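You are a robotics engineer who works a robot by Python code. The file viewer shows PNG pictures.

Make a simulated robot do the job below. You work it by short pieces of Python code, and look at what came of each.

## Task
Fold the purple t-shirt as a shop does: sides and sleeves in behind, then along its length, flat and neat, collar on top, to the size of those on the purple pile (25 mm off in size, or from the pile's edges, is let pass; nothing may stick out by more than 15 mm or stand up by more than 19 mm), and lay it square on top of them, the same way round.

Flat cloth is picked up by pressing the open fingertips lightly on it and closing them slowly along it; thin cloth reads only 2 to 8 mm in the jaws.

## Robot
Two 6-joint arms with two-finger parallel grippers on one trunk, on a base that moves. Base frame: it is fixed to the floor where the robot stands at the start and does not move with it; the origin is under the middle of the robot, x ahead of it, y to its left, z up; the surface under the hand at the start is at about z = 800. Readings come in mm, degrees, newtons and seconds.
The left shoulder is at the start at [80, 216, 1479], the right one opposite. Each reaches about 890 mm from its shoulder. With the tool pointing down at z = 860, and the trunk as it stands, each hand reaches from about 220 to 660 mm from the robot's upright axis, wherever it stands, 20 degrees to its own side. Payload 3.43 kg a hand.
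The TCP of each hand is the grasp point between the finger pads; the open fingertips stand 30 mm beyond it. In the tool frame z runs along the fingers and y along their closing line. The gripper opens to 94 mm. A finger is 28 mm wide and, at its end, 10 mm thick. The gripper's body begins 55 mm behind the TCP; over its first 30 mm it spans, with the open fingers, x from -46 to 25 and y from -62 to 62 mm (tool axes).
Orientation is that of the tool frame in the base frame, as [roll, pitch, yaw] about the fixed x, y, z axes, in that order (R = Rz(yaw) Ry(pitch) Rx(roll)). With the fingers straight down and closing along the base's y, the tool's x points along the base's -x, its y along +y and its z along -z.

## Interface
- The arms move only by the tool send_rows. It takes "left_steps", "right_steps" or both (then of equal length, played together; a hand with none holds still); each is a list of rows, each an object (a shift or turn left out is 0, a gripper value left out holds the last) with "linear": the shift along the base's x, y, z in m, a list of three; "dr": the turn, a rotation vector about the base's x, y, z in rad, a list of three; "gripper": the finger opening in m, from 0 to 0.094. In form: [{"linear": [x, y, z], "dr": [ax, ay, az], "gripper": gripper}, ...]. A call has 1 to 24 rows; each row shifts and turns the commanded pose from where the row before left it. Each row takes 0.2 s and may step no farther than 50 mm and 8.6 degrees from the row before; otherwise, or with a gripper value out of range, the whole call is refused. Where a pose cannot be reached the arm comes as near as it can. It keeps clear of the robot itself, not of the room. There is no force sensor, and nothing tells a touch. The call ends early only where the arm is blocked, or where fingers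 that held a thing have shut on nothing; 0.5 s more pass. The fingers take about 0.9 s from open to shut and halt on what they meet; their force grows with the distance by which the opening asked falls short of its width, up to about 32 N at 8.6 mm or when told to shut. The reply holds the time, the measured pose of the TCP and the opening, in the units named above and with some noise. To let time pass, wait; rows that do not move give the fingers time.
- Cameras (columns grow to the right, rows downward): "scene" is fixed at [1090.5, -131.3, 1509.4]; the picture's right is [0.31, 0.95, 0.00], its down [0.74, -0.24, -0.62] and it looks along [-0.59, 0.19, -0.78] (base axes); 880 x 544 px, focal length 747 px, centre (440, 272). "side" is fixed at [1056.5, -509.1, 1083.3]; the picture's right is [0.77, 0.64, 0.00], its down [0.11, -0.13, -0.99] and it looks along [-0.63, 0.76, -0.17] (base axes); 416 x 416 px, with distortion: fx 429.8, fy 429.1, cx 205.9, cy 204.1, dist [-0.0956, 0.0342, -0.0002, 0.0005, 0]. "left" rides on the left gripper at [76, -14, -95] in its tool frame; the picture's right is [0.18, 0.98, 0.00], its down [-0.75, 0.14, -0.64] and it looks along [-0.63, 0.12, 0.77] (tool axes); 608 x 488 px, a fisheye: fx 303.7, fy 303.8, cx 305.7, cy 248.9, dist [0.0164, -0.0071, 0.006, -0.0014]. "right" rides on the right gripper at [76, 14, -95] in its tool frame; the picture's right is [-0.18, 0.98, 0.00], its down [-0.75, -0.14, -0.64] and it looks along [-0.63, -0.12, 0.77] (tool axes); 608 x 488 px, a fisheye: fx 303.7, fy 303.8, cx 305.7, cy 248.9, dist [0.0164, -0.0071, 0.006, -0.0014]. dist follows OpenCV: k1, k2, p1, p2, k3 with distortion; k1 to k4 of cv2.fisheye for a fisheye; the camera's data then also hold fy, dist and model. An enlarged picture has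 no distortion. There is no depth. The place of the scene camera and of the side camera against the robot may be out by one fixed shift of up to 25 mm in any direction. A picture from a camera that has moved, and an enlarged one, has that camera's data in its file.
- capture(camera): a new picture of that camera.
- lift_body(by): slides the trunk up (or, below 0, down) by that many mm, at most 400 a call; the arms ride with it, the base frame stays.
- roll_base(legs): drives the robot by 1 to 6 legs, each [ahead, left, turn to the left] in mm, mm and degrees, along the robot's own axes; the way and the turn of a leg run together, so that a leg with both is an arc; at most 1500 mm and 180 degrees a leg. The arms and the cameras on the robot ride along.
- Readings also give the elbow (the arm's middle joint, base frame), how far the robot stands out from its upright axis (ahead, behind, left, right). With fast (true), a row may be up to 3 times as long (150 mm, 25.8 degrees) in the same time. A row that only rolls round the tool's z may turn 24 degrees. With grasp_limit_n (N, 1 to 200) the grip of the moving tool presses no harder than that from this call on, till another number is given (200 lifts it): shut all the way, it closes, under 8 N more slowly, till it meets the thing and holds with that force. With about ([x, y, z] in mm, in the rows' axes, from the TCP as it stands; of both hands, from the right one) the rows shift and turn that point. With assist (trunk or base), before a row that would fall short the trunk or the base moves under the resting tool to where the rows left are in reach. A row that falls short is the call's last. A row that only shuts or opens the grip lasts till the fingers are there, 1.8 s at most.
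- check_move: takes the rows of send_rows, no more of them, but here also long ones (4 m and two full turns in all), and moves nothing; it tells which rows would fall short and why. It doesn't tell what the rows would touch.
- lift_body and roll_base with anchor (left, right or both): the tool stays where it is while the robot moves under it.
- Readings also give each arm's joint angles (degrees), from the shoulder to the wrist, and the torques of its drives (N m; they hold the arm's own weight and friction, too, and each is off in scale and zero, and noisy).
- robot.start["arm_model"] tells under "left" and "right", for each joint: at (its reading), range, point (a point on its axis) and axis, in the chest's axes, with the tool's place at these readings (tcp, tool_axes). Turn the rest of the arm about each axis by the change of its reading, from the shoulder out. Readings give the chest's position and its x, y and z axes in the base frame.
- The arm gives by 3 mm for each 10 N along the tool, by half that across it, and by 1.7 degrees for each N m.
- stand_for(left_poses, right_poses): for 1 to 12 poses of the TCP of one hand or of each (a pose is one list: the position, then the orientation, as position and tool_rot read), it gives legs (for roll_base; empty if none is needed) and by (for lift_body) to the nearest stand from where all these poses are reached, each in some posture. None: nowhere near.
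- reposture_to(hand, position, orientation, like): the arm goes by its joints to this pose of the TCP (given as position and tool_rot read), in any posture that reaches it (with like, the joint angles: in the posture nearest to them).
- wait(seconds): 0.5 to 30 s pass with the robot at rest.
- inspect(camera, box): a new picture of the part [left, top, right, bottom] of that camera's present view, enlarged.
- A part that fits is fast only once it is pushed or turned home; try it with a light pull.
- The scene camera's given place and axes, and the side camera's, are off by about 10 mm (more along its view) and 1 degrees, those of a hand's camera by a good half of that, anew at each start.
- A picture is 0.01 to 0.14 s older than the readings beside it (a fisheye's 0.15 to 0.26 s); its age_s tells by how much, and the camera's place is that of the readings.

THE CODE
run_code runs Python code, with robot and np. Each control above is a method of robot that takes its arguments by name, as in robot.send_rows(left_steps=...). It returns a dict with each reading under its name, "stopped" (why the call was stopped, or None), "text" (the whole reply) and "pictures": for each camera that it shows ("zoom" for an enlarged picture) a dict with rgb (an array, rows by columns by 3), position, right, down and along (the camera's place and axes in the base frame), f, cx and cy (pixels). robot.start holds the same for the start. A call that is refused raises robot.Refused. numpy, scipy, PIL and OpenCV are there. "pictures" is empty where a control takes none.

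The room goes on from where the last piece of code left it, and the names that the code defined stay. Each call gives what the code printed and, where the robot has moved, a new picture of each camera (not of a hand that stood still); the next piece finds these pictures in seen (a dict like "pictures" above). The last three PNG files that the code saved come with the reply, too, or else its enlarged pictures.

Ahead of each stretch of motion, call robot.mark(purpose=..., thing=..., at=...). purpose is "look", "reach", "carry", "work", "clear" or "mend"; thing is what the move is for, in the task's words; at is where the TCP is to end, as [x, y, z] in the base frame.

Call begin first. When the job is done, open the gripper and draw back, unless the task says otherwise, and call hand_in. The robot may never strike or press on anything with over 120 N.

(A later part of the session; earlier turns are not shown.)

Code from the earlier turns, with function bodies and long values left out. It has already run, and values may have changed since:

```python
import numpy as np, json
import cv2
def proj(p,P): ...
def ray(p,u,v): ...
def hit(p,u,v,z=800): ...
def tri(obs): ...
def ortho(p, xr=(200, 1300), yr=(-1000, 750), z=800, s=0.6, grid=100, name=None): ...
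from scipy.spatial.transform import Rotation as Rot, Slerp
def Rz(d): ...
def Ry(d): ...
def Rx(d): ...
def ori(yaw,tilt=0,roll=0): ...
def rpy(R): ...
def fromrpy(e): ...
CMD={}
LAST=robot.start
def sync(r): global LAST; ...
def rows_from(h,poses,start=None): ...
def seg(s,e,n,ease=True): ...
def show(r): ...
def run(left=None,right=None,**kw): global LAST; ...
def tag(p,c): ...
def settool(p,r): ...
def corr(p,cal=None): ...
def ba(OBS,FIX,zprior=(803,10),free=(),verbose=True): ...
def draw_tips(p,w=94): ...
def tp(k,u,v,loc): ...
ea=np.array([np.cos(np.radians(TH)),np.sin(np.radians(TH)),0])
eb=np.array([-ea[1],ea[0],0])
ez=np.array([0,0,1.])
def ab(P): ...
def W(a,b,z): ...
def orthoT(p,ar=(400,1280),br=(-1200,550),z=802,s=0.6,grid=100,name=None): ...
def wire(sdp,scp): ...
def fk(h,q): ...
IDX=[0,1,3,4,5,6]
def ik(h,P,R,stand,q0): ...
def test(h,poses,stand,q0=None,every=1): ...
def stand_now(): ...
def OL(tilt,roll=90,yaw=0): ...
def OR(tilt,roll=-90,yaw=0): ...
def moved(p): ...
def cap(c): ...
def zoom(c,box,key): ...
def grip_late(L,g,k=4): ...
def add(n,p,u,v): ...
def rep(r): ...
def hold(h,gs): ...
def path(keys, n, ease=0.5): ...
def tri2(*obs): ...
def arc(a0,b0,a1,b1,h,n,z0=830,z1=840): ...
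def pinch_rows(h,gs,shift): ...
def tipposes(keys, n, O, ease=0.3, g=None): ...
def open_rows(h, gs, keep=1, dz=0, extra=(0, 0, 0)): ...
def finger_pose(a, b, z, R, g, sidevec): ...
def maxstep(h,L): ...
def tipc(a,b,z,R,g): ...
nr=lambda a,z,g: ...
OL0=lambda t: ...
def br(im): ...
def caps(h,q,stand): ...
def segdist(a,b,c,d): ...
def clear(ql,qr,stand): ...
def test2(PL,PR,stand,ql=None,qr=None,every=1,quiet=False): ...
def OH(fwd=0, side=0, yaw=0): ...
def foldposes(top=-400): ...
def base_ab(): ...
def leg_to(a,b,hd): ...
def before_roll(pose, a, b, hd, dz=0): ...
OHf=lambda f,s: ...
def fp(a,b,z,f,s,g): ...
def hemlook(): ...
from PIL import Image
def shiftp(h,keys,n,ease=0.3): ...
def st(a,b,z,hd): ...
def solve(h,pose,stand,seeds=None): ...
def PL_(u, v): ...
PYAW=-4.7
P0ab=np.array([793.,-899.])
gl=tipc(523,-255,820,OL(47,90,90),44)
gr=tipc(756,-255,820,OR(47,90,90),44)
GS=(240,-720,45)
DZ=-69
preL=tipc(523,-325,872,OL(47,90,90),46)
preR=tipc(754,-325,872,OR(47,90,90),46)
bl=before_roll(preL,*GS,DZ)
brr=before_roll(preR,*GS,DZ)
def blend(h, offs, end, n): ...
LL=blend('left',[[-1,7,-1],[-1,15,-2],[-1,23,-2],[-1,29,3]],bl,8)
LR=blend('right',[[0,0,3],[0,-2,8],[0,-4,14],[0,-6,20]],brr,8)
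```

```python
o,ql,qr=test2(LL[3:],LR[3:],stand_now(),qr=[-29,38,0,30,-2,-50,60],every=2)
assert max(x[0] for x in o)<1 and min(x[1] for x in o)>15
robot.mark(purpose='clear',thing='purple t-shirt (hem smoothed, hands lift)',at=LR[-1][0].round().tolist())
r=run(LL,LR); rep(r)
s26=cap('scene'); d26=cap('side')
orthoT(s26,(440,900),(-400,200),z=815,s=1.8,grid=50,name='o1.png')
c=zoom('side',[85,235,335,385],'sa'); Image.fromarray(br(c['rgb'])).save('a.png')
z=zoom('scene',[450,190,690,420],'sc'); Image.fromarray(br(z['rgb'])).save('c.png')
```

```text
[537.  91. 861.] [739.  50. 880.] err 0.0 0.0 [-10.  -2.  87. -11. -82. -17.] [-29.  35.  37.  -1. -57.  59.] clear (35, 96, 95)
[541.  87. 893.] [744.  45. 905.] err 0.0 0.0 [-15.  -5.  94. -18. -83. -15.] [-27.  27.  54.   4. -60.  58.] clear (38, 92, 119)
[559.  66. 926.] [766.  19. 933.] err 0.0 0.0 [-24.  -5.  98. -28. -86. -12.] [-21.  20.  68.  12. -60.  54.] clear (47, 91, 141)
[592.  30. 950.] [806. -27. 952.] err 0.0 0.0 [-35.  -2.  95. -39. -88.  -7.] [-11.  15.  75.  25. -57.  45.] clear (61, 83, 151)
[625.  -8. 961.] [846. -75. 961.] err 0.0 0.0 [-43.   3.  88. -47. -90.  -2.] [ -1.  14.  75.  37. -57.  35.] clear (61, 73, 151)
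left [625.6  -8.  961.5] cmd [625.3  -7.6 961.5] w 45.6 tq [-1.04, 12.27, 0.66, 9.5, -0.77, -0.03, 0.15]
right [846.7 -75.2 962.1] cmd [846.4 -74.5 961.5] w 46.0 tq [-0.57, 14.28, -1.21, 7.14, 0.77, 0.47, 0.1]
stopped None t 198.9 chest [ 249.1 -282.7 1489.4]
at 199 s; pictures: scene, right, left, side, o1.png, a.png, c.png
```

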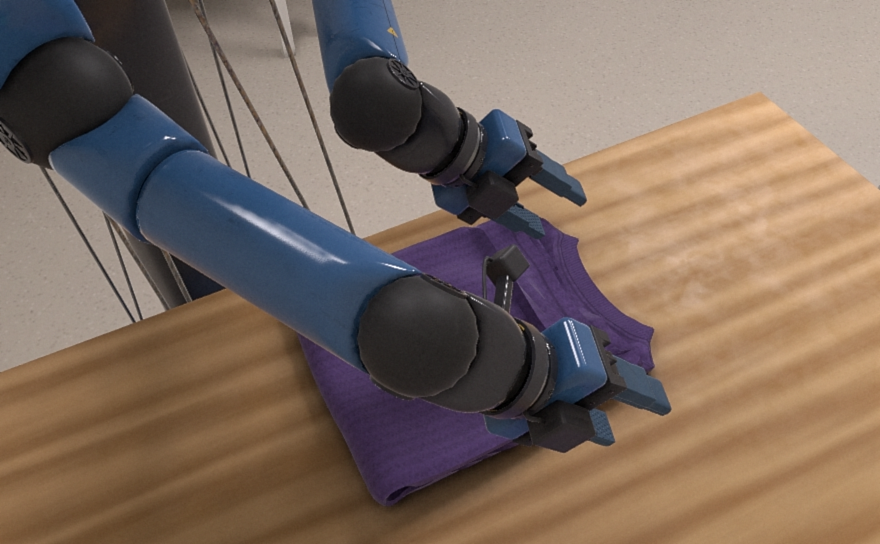

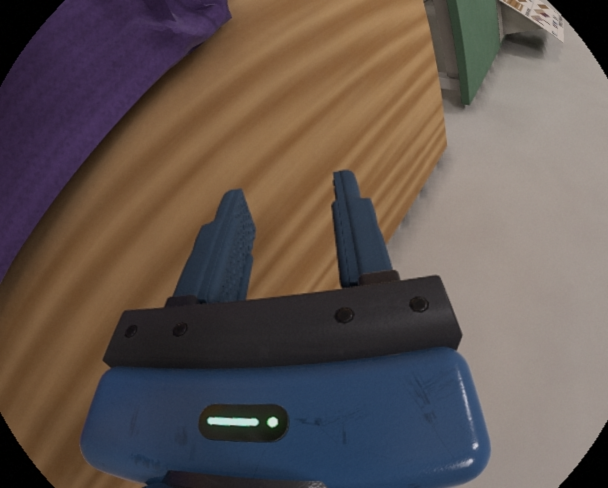

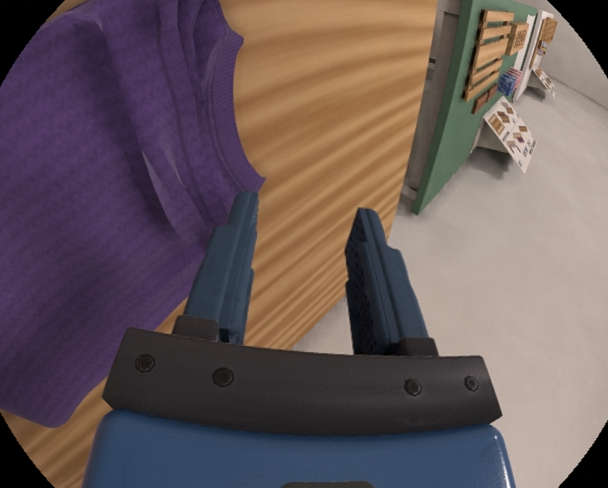

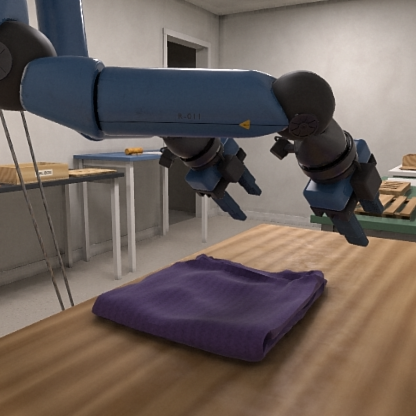

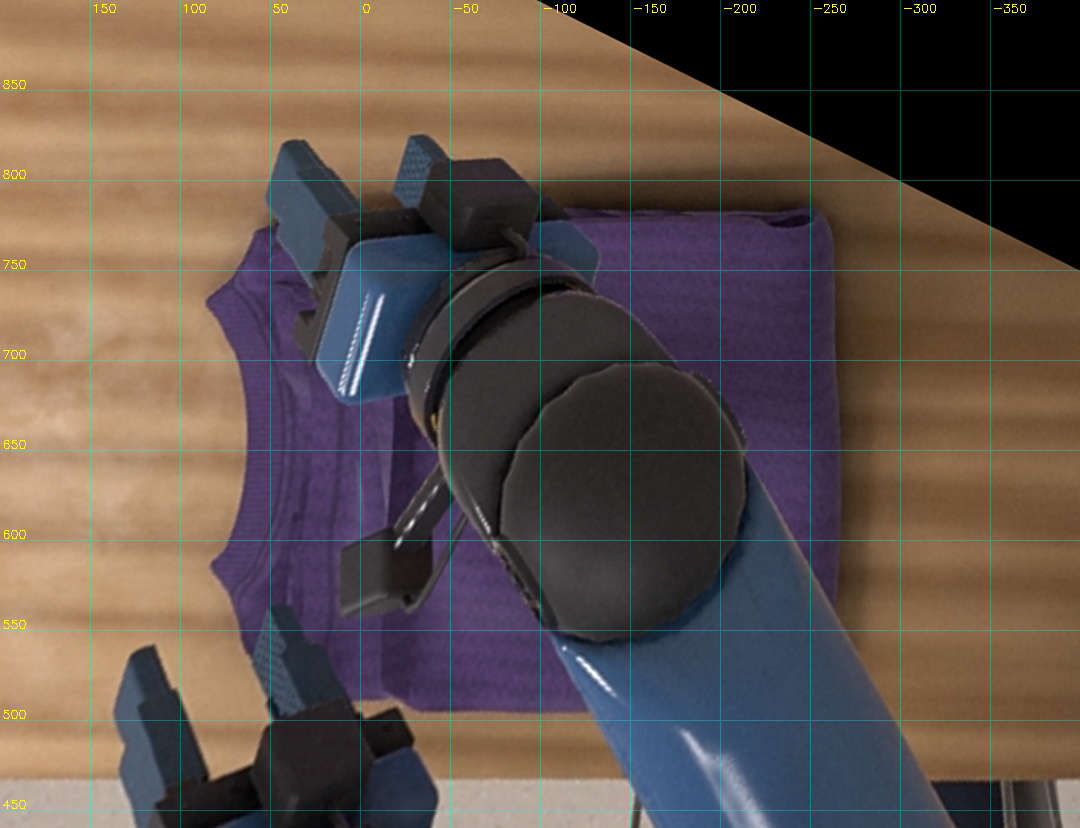

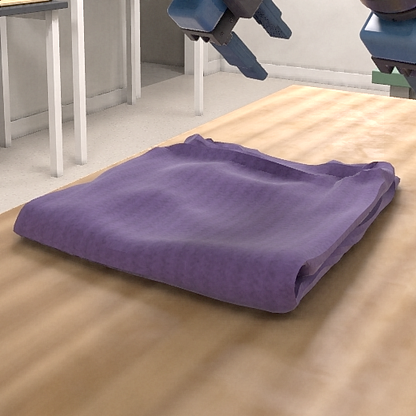

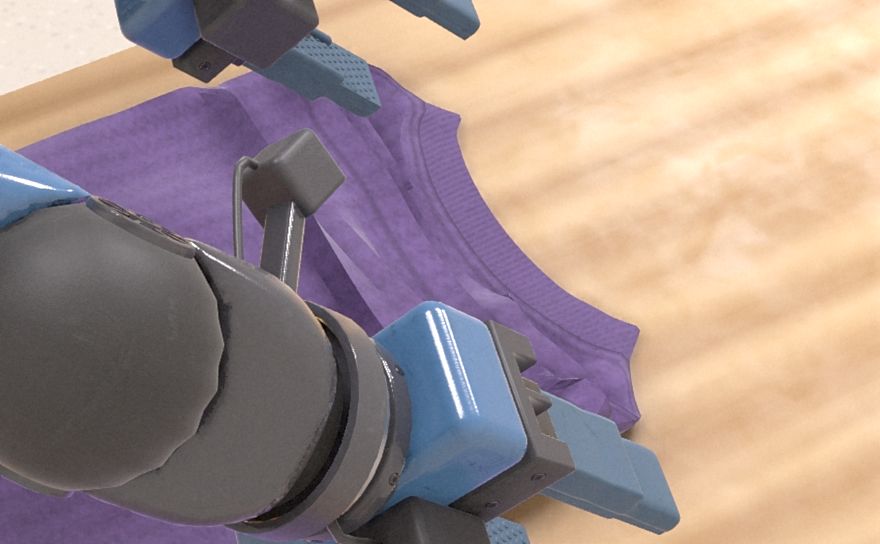

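```python
leg=leg_to(*GS); print(leg)
robot.mark(purpose='reach',thing='purple t-shirt (fold edge, both corners)',at=W(754,-277,840).round().tolist())
r=robot.roll_base(legs=[leg]); sync(r); print(r['stopped'],base_ab())
if not r['stopped']:
    r=robot.lift_body(by=DZ); sync(r)
rep(r); show(r)
s27=cap('scene'); d27=cap('side'); l27=cap('left'); r27=cap('right')
orthoT(s27,(440,900),(-400,200),z=815,s=1.8,grid=50,name='o1.png')
c=zoom('side',[60,215,335,400],'sa'); Image.fromarray(br(cv2.resize(c['rgb'],(832,832),interpolation=cv2.INTER_CUBIC))).save('a.png')
z=zoom('scene',[450,190,690,420],'sc'); Image.fromarray(br(z['rgb'])).save('c.png')
```

```text
[-266.7, -348.8, 16.85]
None (np.float64(246.97695467404662), np.float64(-718.6528743836859), 44.35)
left [ 536.3 -348.6  892.8] cmd [ 536.3 -348.6  892.8] w 45.6 tq [-1.19, 13.01, 0.88, 9.2, -0.85, 0.07, 0.16]
right [ 766.8 -351.6  893.4] cmd [ 766.8 -351.6  893.4] w 46.0 tq [-0.44, 14.65, -1.29, 6.84, 0.83, 0.52, 0.05]
stopped None t 203.8 chest [ 249.4 -715.9 1420. ]
t 203.8 stopped None
left [583.5, -261.9, 892.8] [132.7, 0.1, -172.1] w 45.6 q [-43.3, 3.5, 0.0, 88.0, -47.2, -89.5, -2.4] el [290.0, -466.0, 1061.0]
right [811.8, -229.4, 893.4] [133.0, -0.2, -172.2] w 46.0 q [-1.2, 13.7, 0.0, 75.1, 37.0, -57.1, 35.0] el [648.0, -635.0, 1077.0]
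base [354.8, -672.5, 53.2] chest [356.6, -669.0, 1420.0]
at 204 s; pictures: scene, right, left, side, o1.png, a.png, c.png
```

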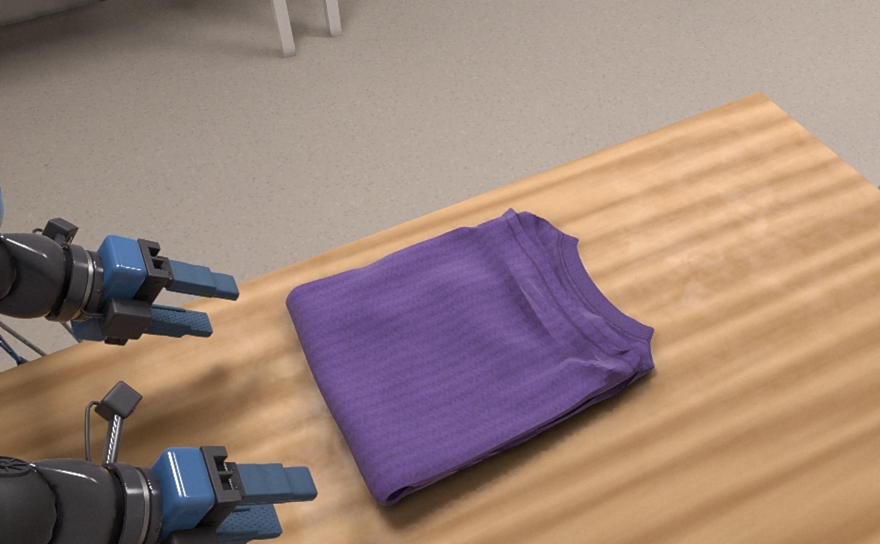

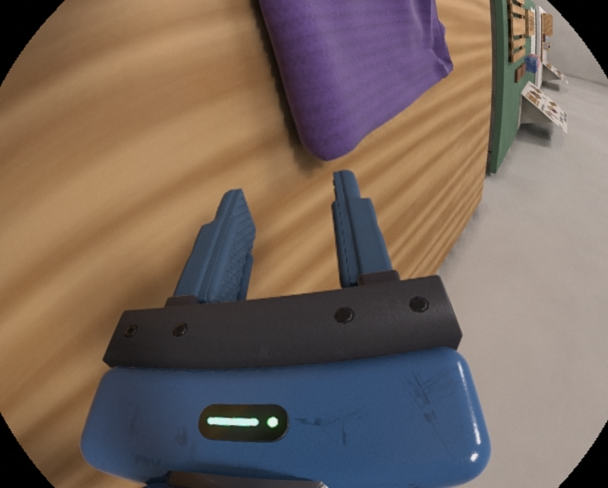

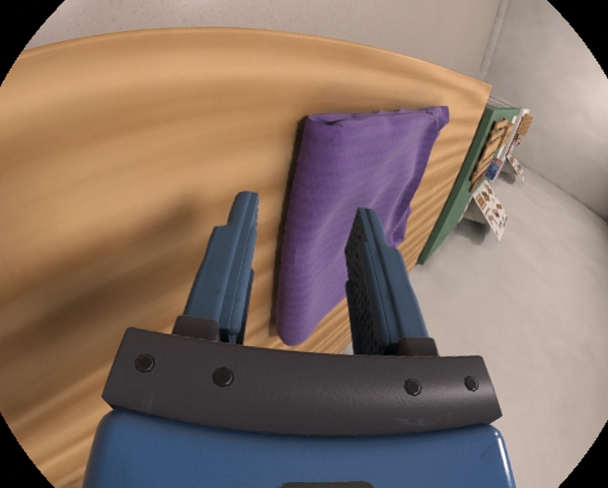

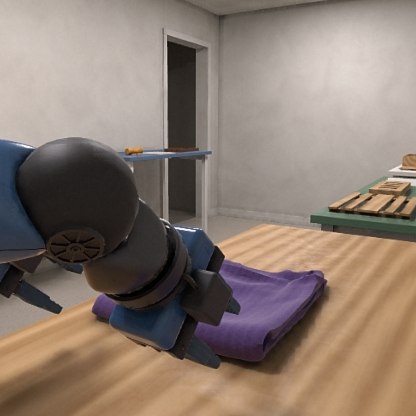

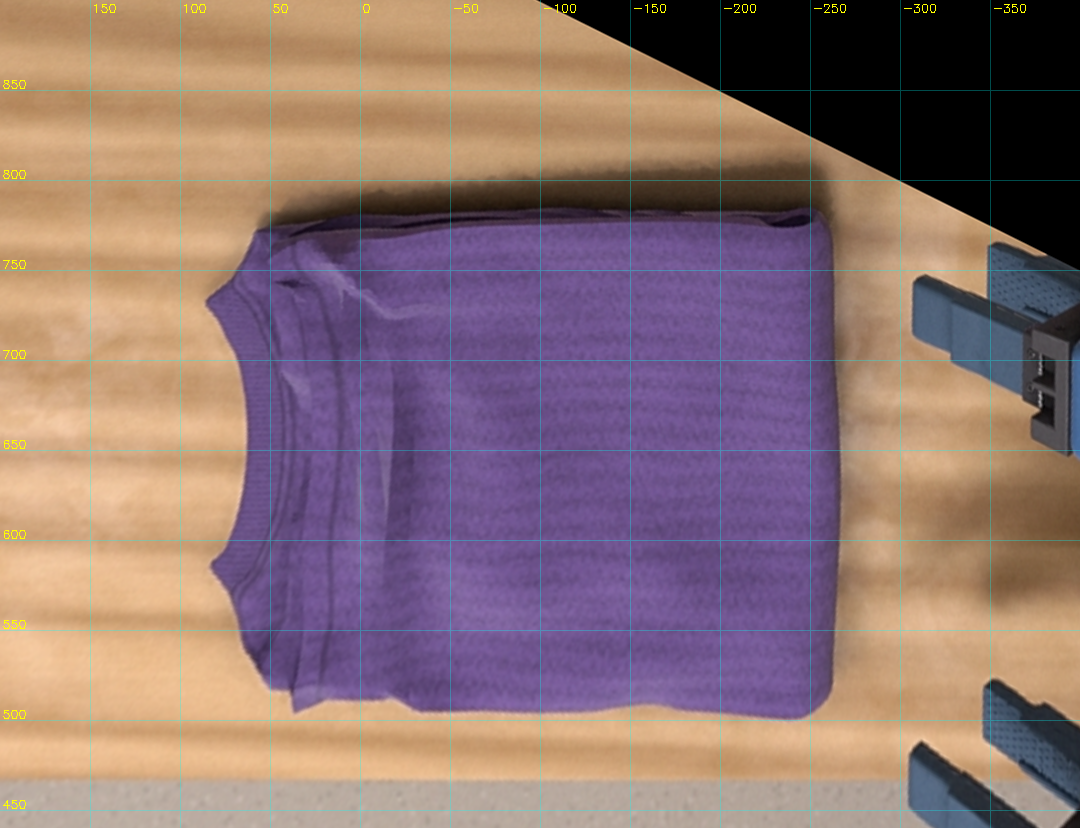

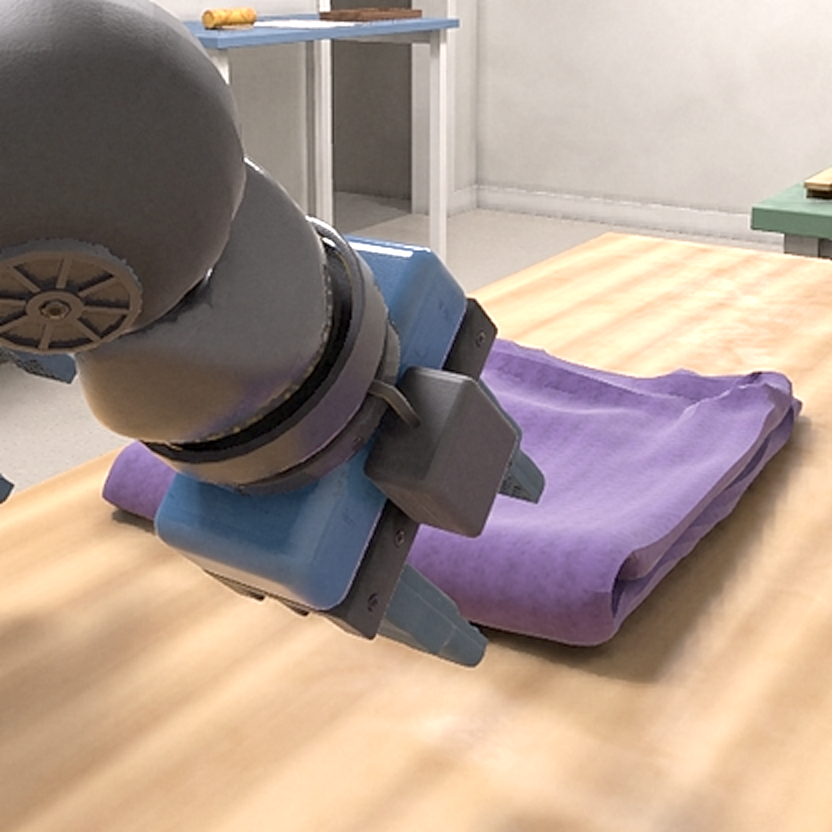

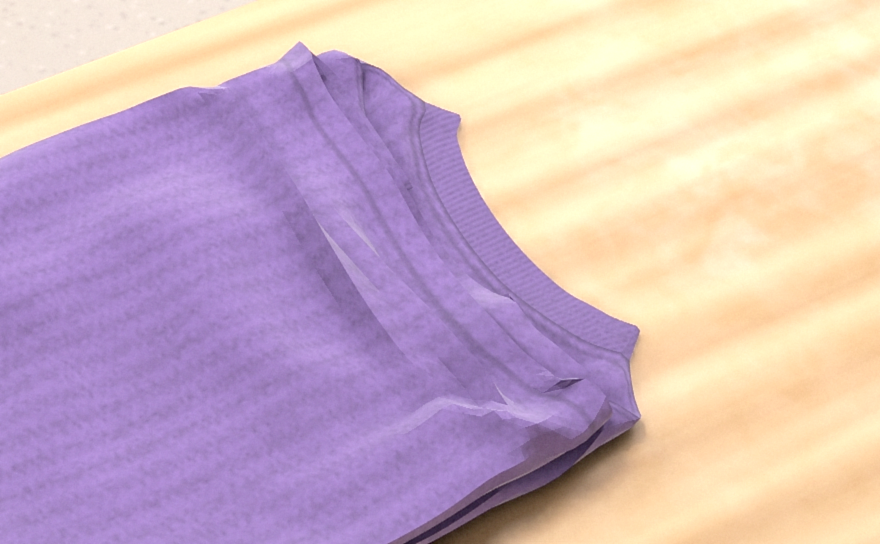

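```python
a=zoom('left',[255,80,385,184],'Lk'); b=zoom('right',[260,75,390,179],'Rk'); c=zoom('scene',[150,230,440,530],'Sk')
def draw(p,P,col=(0,255,0),im=None):
    im=br(p['rgb']).copy() if im is None else im
    for X in P:
        u,v,ok=proj(corr(p),X); cv2.circle(im,(int(round(float(u))),int(round(float(v)))),2,col,-1)
    return im
def tipcorners(h):
    p=np.array(LAST[h+'_position']); R=fromrpy(LAST[h+'_tool_rot']); g=LAST[h+'_gripper_width']
    return [p+R@[x,s*(g/2+t),30] for x in(-14,14) for s in(-1,1) for t in(0,10)]
def circ(a,bc,zc,rad): return [W(a,bc-rad*np.cos(t),zc+rad*np.sin(t)) for t in np.radians(np.arange(-90,91,15))]
ia=draw(a,circ(508,-246,815,15)); ib=draw(b,circ(781,-247,815,15)); ic=draw(c,tipcorners('left')+tipcorners('right')+circ(508,-246,815,15)+circ(781,-247,815,15))
Image.fromarray(np.hstack([ia,ib])).save('a.png'); Image.fromarray(ic).save('b.png')
print(ia.shape,ic.shape)
```

```text
(608, 608, 3) (544, 880, 3)
at 204 s; pictures: a.png, b.png
```

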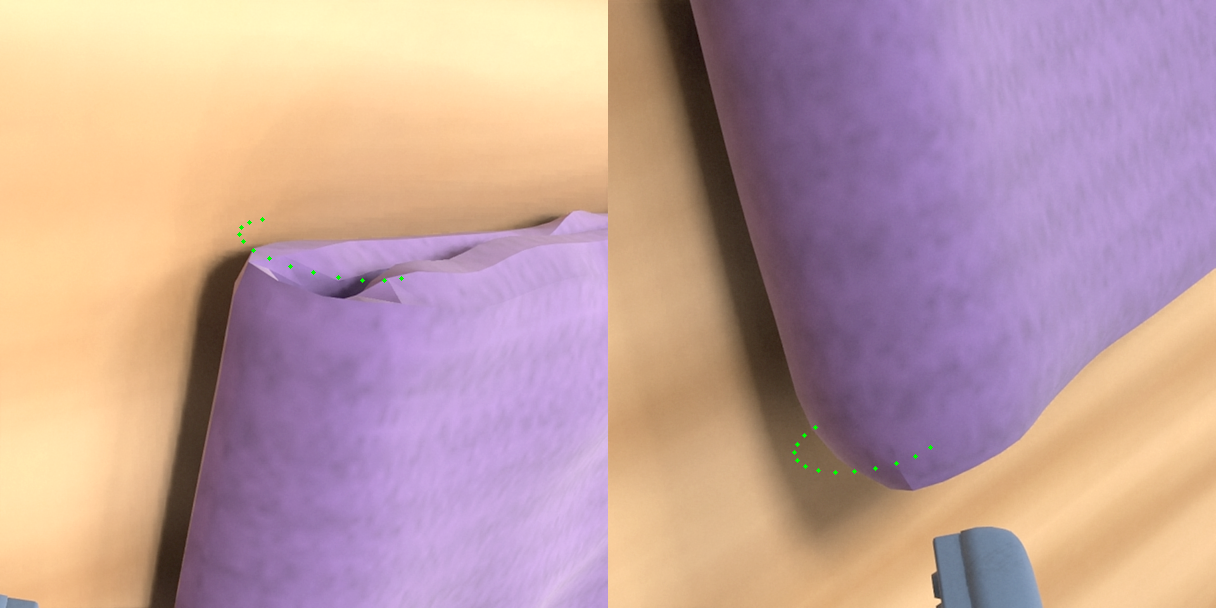

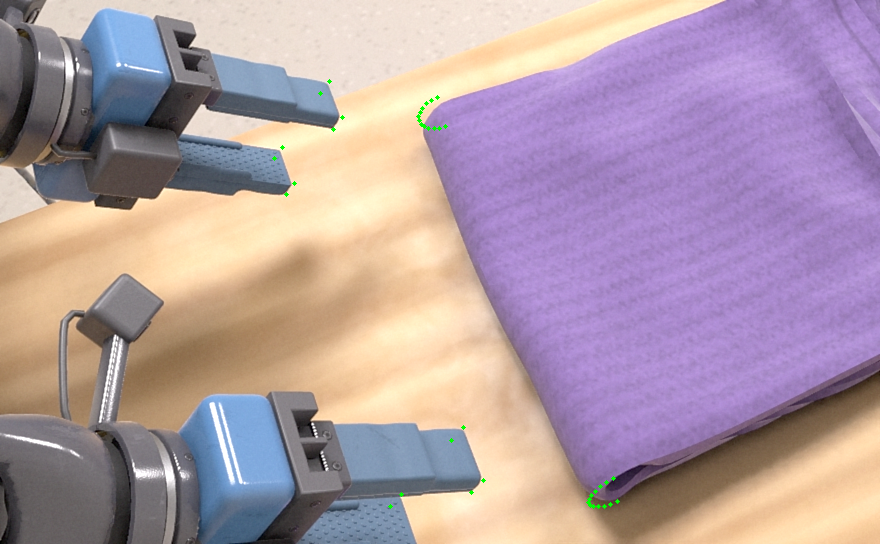

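```python
TG=47; yv=np.array([np.cos(np.radians(TG)),np.sin(np.radians(TG))]); B0,Z0=-251,807.2
cb,cz=np.array([B0,Z0])+23*yv
def appr(h,O,aG):
    p,R,g=CMD[h]; t=ab(p+30*R[:,2]); Q=O(TG,90,90)
    K=path([[t[0],t[1],t[2]],[aG+0.15*(t[0]-aG),-280,839],[aG,cb-17,cz+1.5],[aG,cb,cz]],9,0.7)
    rv=Rot.from_matrix(Q@R.T).as_rotvec()
    return [tipc(*k,Rot.from_rotvec(rv*min(1,(i+1)/4)).as_matrix()@R,None) for i,k in enumerate(K)]
LL=appr('left',OL,530); LR=appr('right',OR,761)
print(maxstep('left',LL),maxstep('right',LR)); print([ab(x[0]+30*x[1][:,2]).round(1).tolist() for x in LL])
o,ql,qr=test2(LL,LR,stand_now(),every=4)
t=robot.check_move(left_steps=rows_from('left',LL),right_steps=rows_from('right',LR))['text']; print(t[:300])
assert t.startswith('every')
robot.mark(purpose='reach',thing='purple t-shirt (fold edge, both corners)',at=LR[-1][0].round().tolist())
r=run(LL,LR); rep(r)
a=zoom('left',[210,130,400,282],'Lk2'); b=zoom('right',[200,100,390,252],'Rk2'); c=zoom('scene',[200,230,490,530],'Sk2'); d=zoom('side',[190,280,300,390],'Dk2')
Image.fromarray(np.hstack([br(a['rgb']),br(b['rgb'])])).save('a.png'); Image.fromarray(br(c['rgb'])).save('b.png'); Image.fromarray(br(cv2.resize(d['rgb'],(832,832),interpolation=cv2.INTER_CUBIC))).save('c.png')
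```

```text
(np.float64(15.6), np.float64(0.3)) (np.float64(16.1), np.float64(0.3))
[[535.8, -321.9, 868.4], [534.5, -314.0, 861.9], [533.1, -303.3, 853.9], [531.8, -290.8, 845.5], [530.9, -277.4, 837.5], [530.2, -264.0, 829.6], [530.0, -251.6, 825.4], [530.0, -241.5, 824.3], [530.0, -235.3, 824.0]]
[ 536. -344.  889.] [ 766. -347.  889.] err 0.0 0.0 [-43.   4.  87. -47. -89.  -2.] [ -2.  14.  73.  37. -56.  34.] clear (62, 75, 78)
[ 531. -299.  858.] [ 762. -300.  859.] err 0.0 0.0 [-36.   5.  80. -47. -80.  -2.] [ -6.  22.  56.  40. -47.  30.] clear (74, 83, 47)
[ 530. -257.  844.] [ 761. -257.  844.] err 0.0 0.0 [-30.   6.  76. -47. -74.  -4.] [ -9.  32.  36.  46. -37.  24.] clear (74, 92, 34)
every row is in reach
left [ 529.8 -257.5  844.8] cmd [ 530.  -257.3  844.5] w 45.6 tq [-1.34, 13.47, 0.76, 9.21, -0.7, 0.02, 0.11]
right [ 761.2 -257.1  844.8] cmd [ 761.  -257.3  844.5] w 46.0 tq [-0.65, 18.12, -1.26, 6.09, 0.65, 0.32, 0.04]
stopped None t 206.1 chest [ 249.4 -715.9 1420.1]
at 206 s; pictures: scene, right, left, side, a.png, b.png, c.png
```

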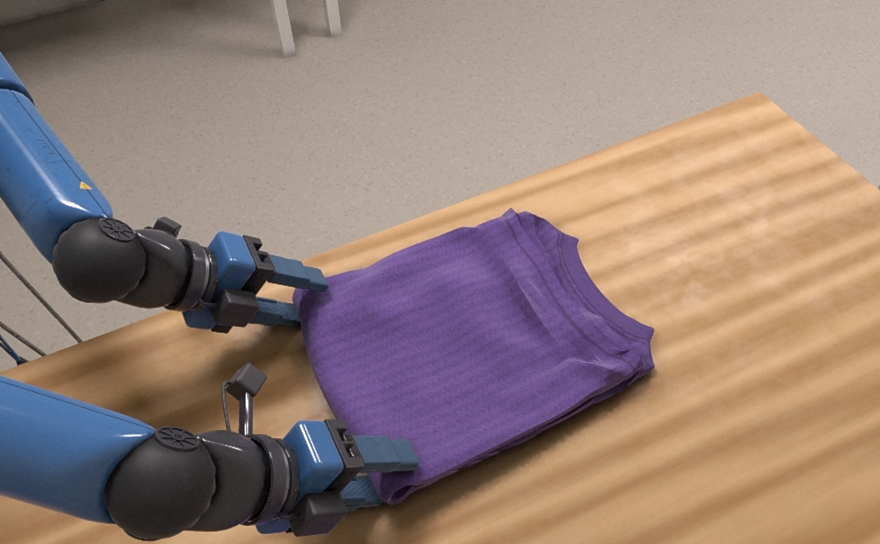

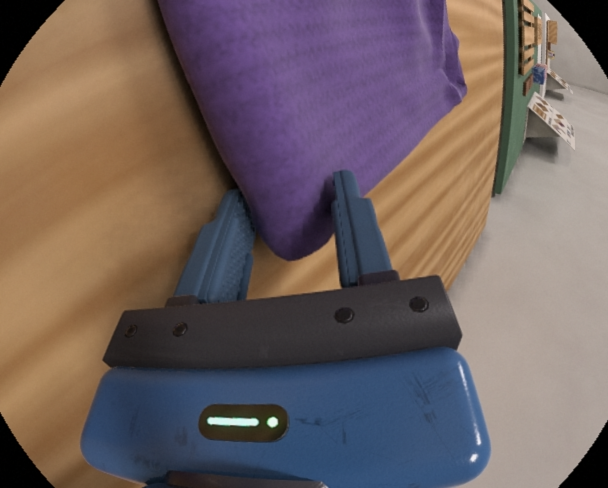

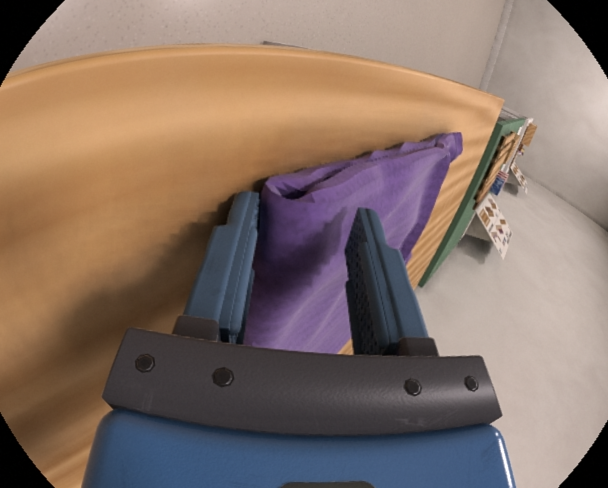

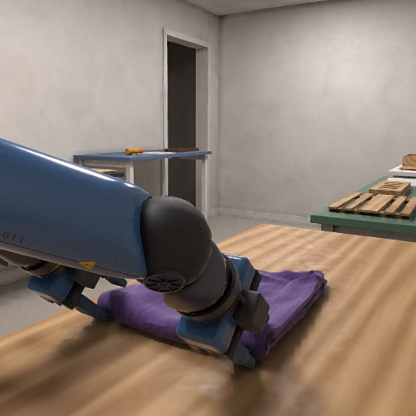

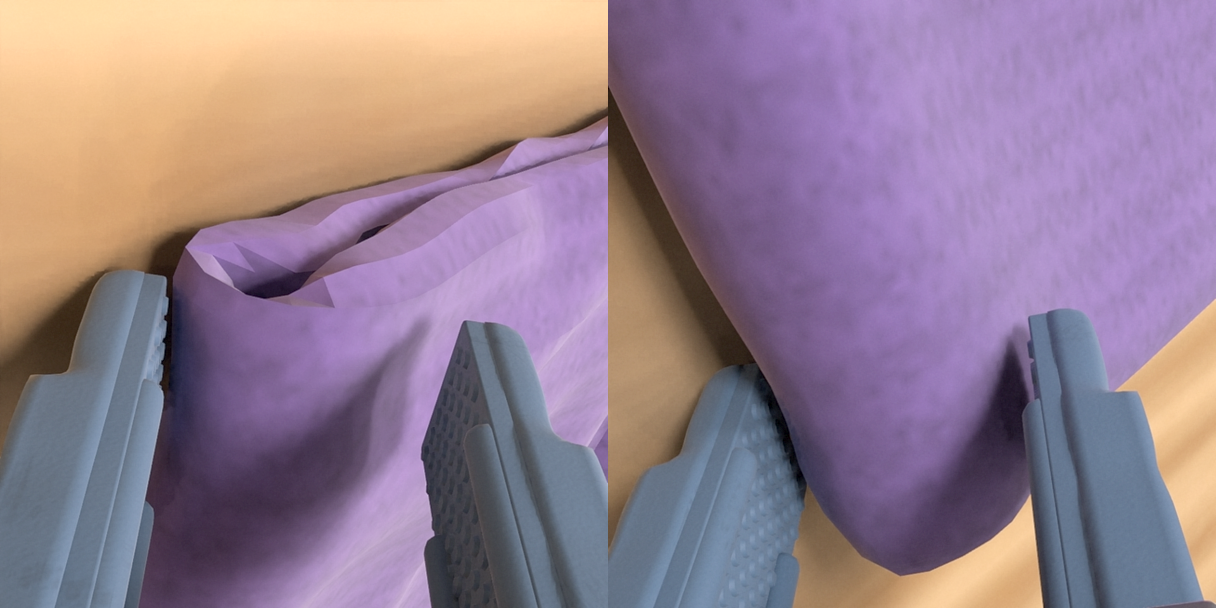

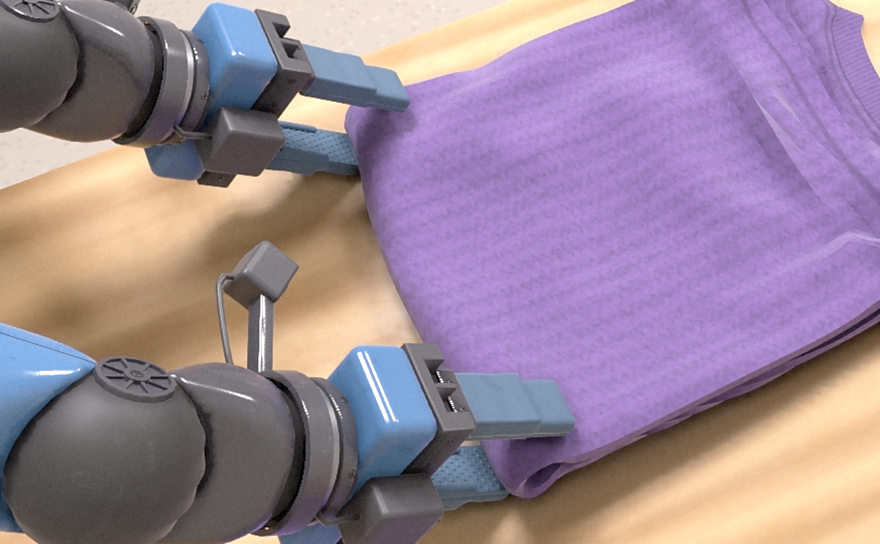

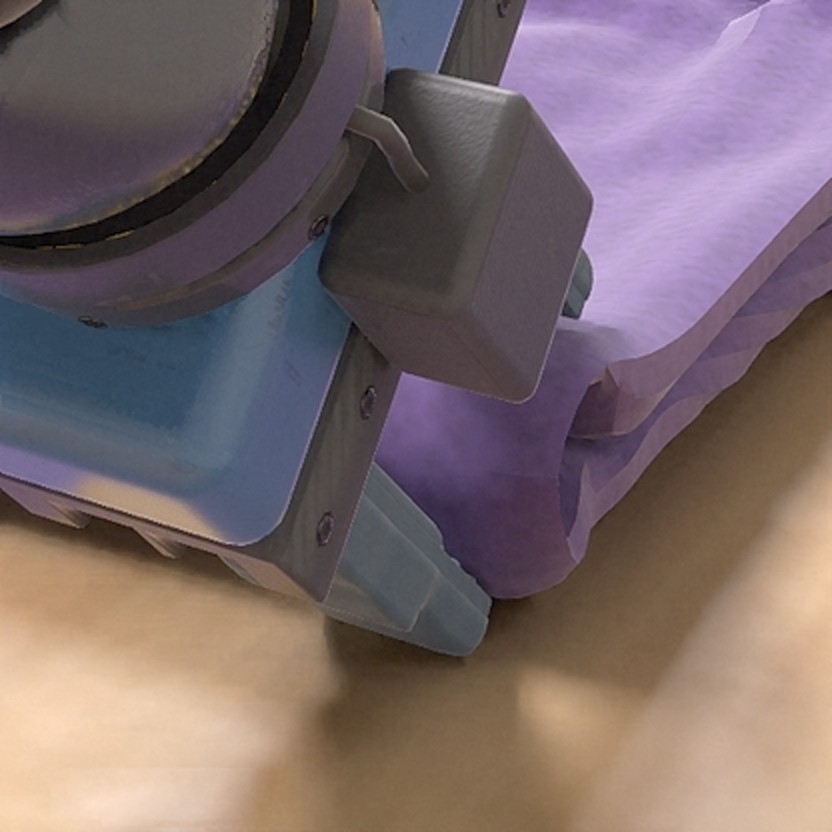

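```python
def closing(h):
    p,R,_=CMD[h]; y=R[:,1]*np.sign(R[:,1][2])
    gs=[39,32,25,18,11,0,None,None]; comp=[0.5,3,6.5,10,13.5,16.5,18,18]; up=[0.5,1.5,2,2,2,2,2,2]
    return [(p-y*c+ez*u,R,g) for g,c,u in zip(gs,comp,up)]
LL=closing('left'); LR=closing('right')
r=run(LL,LR); rep(r)
a=zoom('left',[210,130,400,282],'Lk2'); b=zoom('right',[200,100,390,252],'Rk2'); c=zoom('scene',[200,230,490,530],'Sk2'); d=zoom('side',[190,280,300,390],'Dk2')
Image.fromarray(np.hstack([br(a['rgb']),br(b['rgb'])])).save('a.png'); Image.fromarray(br(c['rgb'])).save('b.png'); Image.fromarray(br(cv2.resize(d['rgb'],(832,832),interpolation=cv2.INTER_CUBIC))).save('c.png')
```

```text
left [ 530.5 -269.9  833.9] cmd [ 530.  -269.5  833.3] w 7.6 tq [-2.02, 11.4, 0.93, 7.61, -0.35, -0.16, 0.14]
right [ 760.6 -269.2  833.5] cmd [ 761.  -269.5  833.3] w 8.4 tq [0.26, 16.59, -1.32, 5.17, 0.42, 0.15, 0.08]
stopped None t 208.5 chest [ 249.2 -716.3 1420.1]
at 210 s; pictures: scene, right, left, side, a.png, b.png, c.png
```

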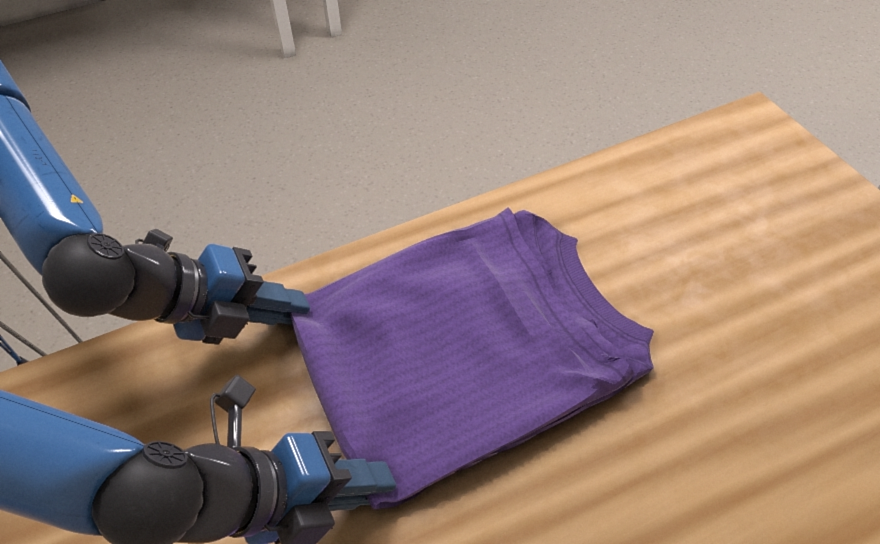

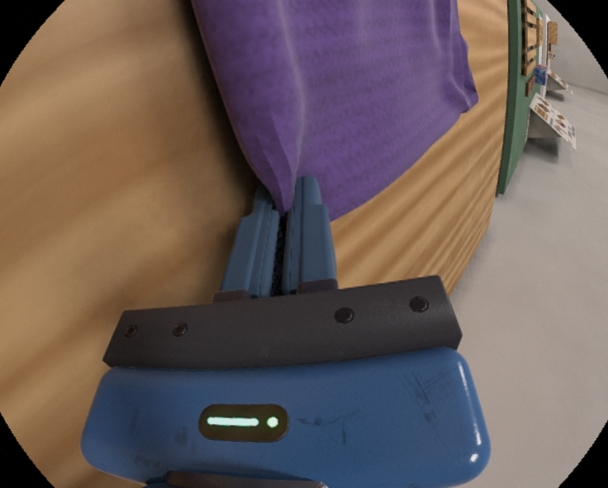

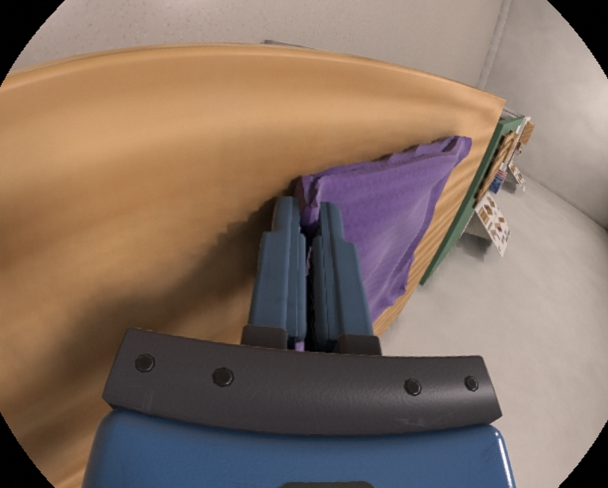

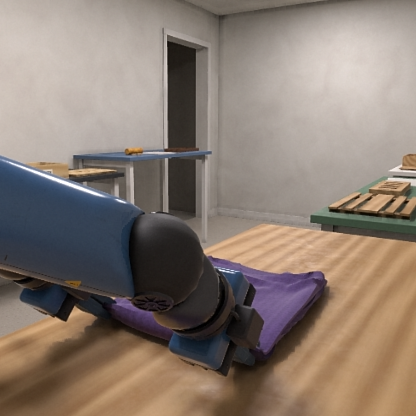

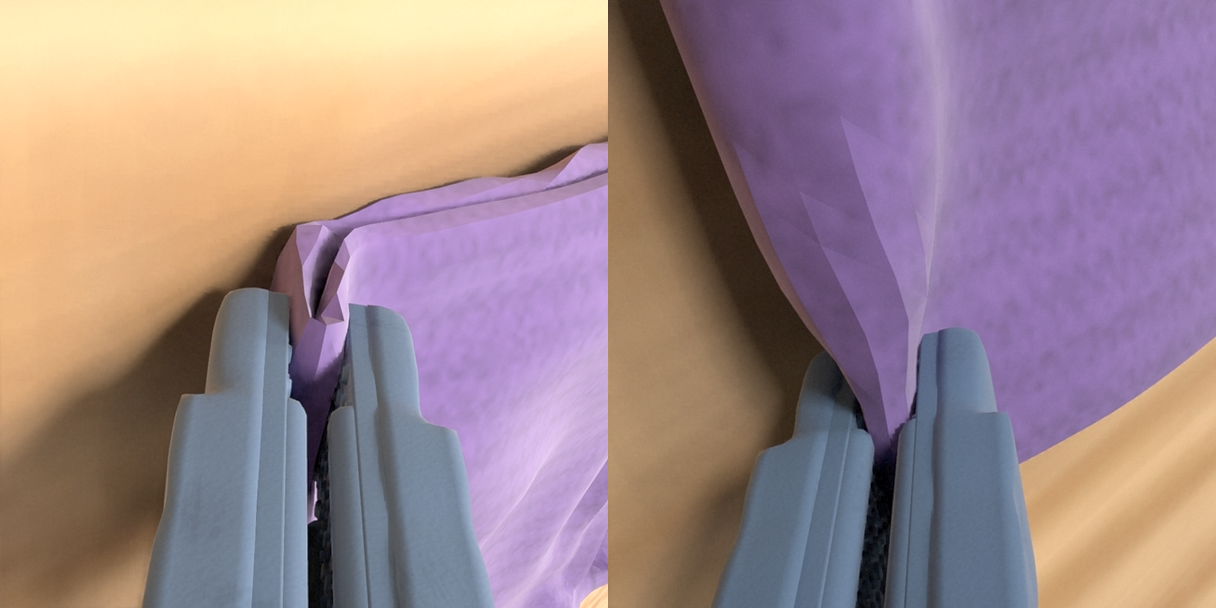

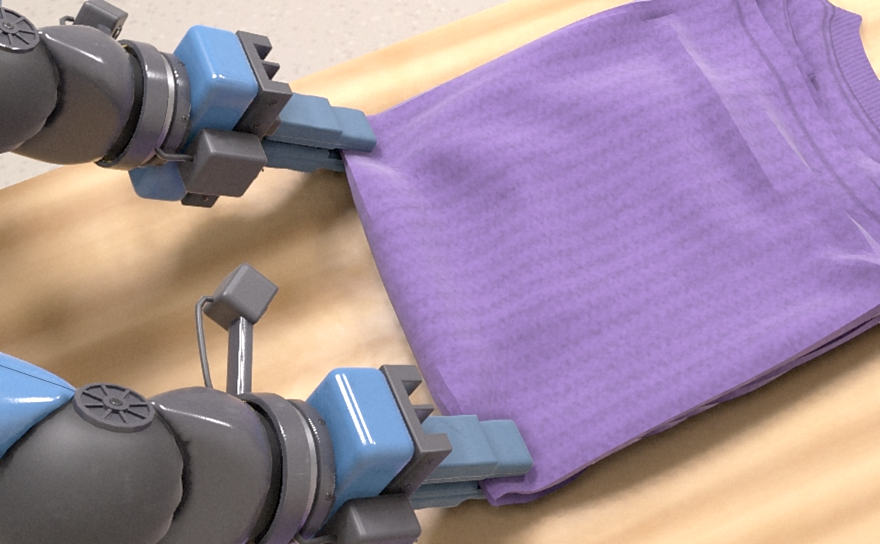

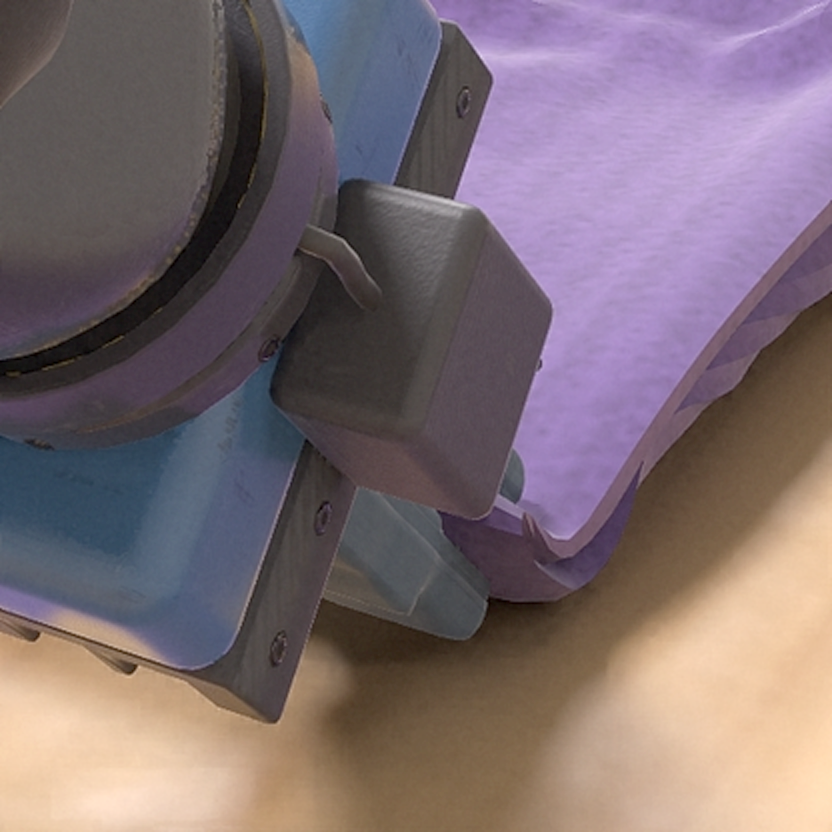

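```python
HALF=115.5
def pair(a,b,z,tilt,yaw,half=None):
    half=half or HALF; c,s=np.cos(np.radians(yaw)),np.sin(np.radians(yaw))
    return tipc(a-s*half,b+c*half,z,OL(tilt,90,yaw),None),tipc(a+s*half,b-c*half,z,OR(tilt,90,yaw),None)
def pair_now():
    t=[ab(CMD[h][0]+30*CMD[h][1][:,2]) for h in('left','right')]; m=(t[0]+t[1])/2; d=t[0]-t[1]
    return np.r_[m,np.degrees(np.arccos(-CMD['left'][1][2,2])),np.degrees(np.arctan2(-d[0],d[1])),np.linalg.norm(d[:2])/2]
K0=pair_now(); print(K0.round(1))
DS=(200,-830,-6)
e=pair(*PL_(-55,0),1215,42,PYAW); eb_=[before_roll(x,*DS) for x in e]
m=ab((eb_[0][0]+30*eb_[0][1][:,2]+eb_[1][0]+30*eb_[1][1][:,2])/2); yaw1=PYAW+base_ab()[2]-DS[2]; print(m,yaw1)
ss=lambda t: (lambda x: x*x*(3-2*x))(np.clip(t,0,1))
n=30; LL=[];LR=[]
for i in range(1,n+1):
    t=i/n; tz=np.clip(t/0.8,0,1); w=ss((t-0.42)/0.58)
    z=K0[2]+(m[2]-K0[2])*(0.25*tz+0.75*ss(tz))
    l,r_=pair(K0[0]+(m[0]-K0[0])*w,K0[1]+(m[1]-K0[1])*w+22*np.sin(np.pi*min(1,t/0.9))**2,z,K0[3]+(42-K0[3])*w,K0[4]+(yaw1-K0[4])*w,K0[5]+1.0*ss(t*3))
    LL.append(l);LR.append(r_)
print(maxstep('left',LL),maxstep('right',LR))
o,ql,qr=test2(LL,LR,stand_now(),every=3)
print(robot.check_move(left_steps=rows_from('left',LL[:24]),right_steps=rows_from('right',LR[:24]))['text'][:300])
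```

```text
[ 645.5 -247.6  812.9   47.    90.   115.5]
[ 640.18388414 -345.85276137 1215.        ] 45.65
(np.float64(23.0), np.float64(3.8)) (np.float64(24.4), np.float64(3.8))
[ 530. -269.  839.] [ 761. -269.  839.] err 0.0 0.0 [-31.   6.  75. -48. -74.  -2.] [ -8.  30.  39.  46. -38.  23.] clear (74, 90, 28)
[ 530. -265.  872.] [ 761. -265.  872.] err 0.0 0.0 [-31.   5.  82. -47. -78.  -8.] [ -8.  27.  50.  39. -44.  32.] clear (75, 90, 62)
[ 529. -258.  925.] [ 762. -258.  925.] err 0.0 0.0 [-30.   5.  92. -45. -84. -15.] [ -9.  26.  62.  33. -53.  41.] clear (76, 91, 114)
[ 529. -251.  989.] [ 762. -251.  989.] err 0.0 0.0 [-29.   6. 102. -45. -91. -24.] [ -9.  27.  73.  29. -62.  49.] clear (76, 93, 178)
[ 529. -248. 1057.] [ 762. -248. 1057.] err 0.0 0.0 [ -28.    9.  111.  -45. -100.  -33.] [ -9.  29.  82.  27. -72.  54.] clear (76, 98, 215)
[ 527. -250. 1124.] [ 759. -268. 1124.] err 0.0 0.0 [ -28.   13.  120.  -45. -106.  -45.] [-10.  29.  94.  23. -82.  64.] clear (76, 106, 222)
[ 526. -257. 1181.] [ 752. -312. 1181.] err 0.0 0.0 [ -27.   17.  128.  -41. -111.  -59.] [-10.  28. 109.  16. -94.  75.] clear (76, 117, 231)
[ 528. -266. 1222.] [ 739. -364. 1222.] err 4.4 0.0 [ -25.   20.  134.  -34. -115.  -70.] [ -11.   27.  122.    7. -106.   85.] clear (76, 131, 239)
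[ 534. -274. 1237.] [ 724. -409. 1237.] err 10.8 0.0 [ -23.   21.  137.  -25. -115.  -77.] [ -13.   25.  132.   -2. -114.   91.] clear (76, 137, 241)
[ 541. -278. 1237.] [ 712. -436. 1237.] err 11.2 8.3 [ -21.   21.  138.  -18. -115.  -80.] [ -15.   22.  137.  -10. -115.   95.] clear (76, 142, 238)
[ 543. -279. 1237.] [ 709. -442. 1237.] err 11.3 10.5 [ -21.   21.  138.  -17. -115.  -81.] [ -16.   21.  138.  -11. -115.   96.] clear (76, 143, 235)
left hand would fall short: row 22, 23 (row 22: joint 5 at its end (1 is at the shoulder); short by 8.0 mm and 2.0 degrees; the last pose is in reach with the trunk moved by 50.0 mm; with assist the robot looks for a place from which the rows are in reach)
at 214 s; pictures: scene, side
```

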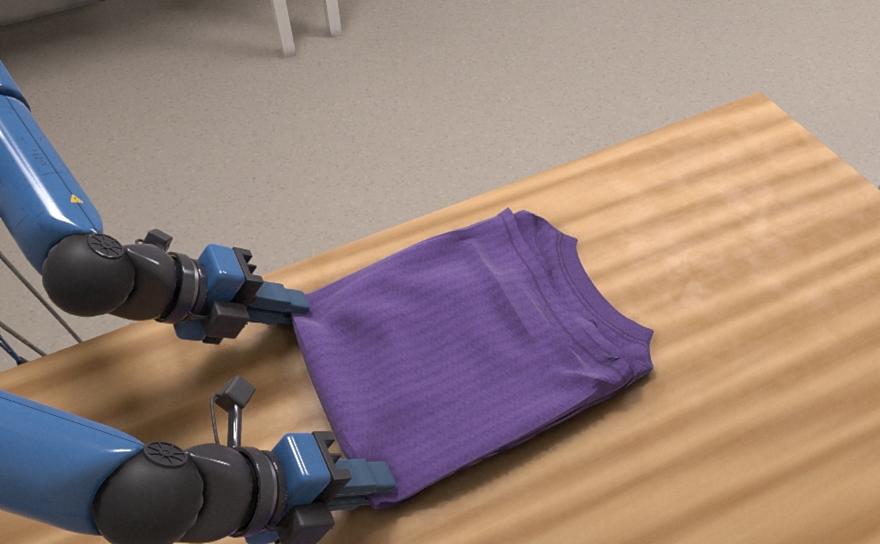

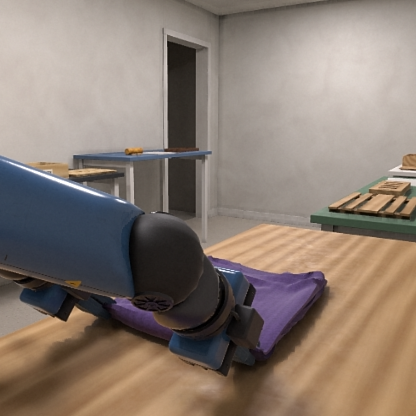

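```python
e=pair(*PL_(-55,0),1210,52,PYAW); eb_=[before_roll(x,*DS) for x in e]
m=ab((eb_[0][0]+30*eb_[0][1][:,2]+eb_[1][0]+30*eb_[1][1][:,2])/2)
n=24; LL=[];LR=[]
for i in range(1,n+1):
    t=i/n; tz=np.clip(t/0.8,0,1); w=ss((t-0.42)/0.58)
    z=K0[2]+(m[2]-K0[2])*(0.25*tz+0.75*ss(tz))
    l,r_=pair(K0[0]+(m[0]-K0[0])*w,K0[1]+(m[1]-K0[1])*w+22*np.sin(np.pi*min(1,t/0.9))**2,z,K0[3]+(52-K0[3])*ss((t-0.3)/0.4),K0[4]+(yaw1-K0[4])*w)
    LL.append(l);LR.append(r_)
print(maxstep('left',LL),maxstep('right',LR))
o,ql,qr=test2(LL,LR,stand_now(),every=6)
t=robot.check_move(left_steps=rows_from('left',LL),right_steps=rows_from('right',LR))['text']; print(t[:300])
assert t.startswith('every')
robot.mark(purpose='carry',thing='purple t-shirt (lift by the fold)',at=LR[-1][0].round().tolist())
r=run(LL,LR); rep(r)
```

```text
(np.float64(28.2), np.float64(4.7)) (np.float64(30.1), np.float64(4.7))
[ 530. -269.  841.] [ 761. -269.  841.] err 0.0 0.0 [-31.   6.  75. -48. -75.  -3.] [ -8.  30.  39.  46. -39.  24.] clear (74, 90, 30)
[ 530. -254.  959.] [ 761. -254.  959.] err 0.0 0.0 [-29.   5.  98. -45. -88. -20.] [ -9.  26.  69.  31. -58.  46.] clear (74, 92, 149)
[ 528. -252. 1124.] [ 758. -272. 1124.] err 0.0 0.0 [ -29.   12.  120.  -48. -103.  -44.] [ -9.  26.  97.  24. -79.  63.] clear (74, 100, 219)
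[ 531. -274. 1227.] [ 728. -394. 1227.] err 0.0 0.0 [ -26.   16.  138.  -33. -107.  -73.] [ -12.   20.  132.    2. -100.   89.] clear (74, 116, 229)
[ 541. -282. 1228.] [ 706. -443. 1228.] err 0.0 0.0 [ -23.   15.  141.  -19. -105.  -80.] [ -18.   15.  141.  -13. -105.   97.] clear (74, 120, 219)
every row is in reach
left [ 541.3 -281.9 1227.7] cmd [ 541.1 -282.  1228.5] w 6.8 tq [-1.29, 14.22, 1.06, 6.92, -0.34, 0.93, 0.1]
right [ 706.1 -443.7 1228.2] cmd [ 706.3 -443.5 1228.5] w 8.4 tq [-0.28, 12.29, -1.26, 4.42, -0.07, 0.98, 0.15]
stopped None t 223.0 chest [ 249.6 -715.8 1420.1]
at 223 s; pictures: scene, right, left, side
```

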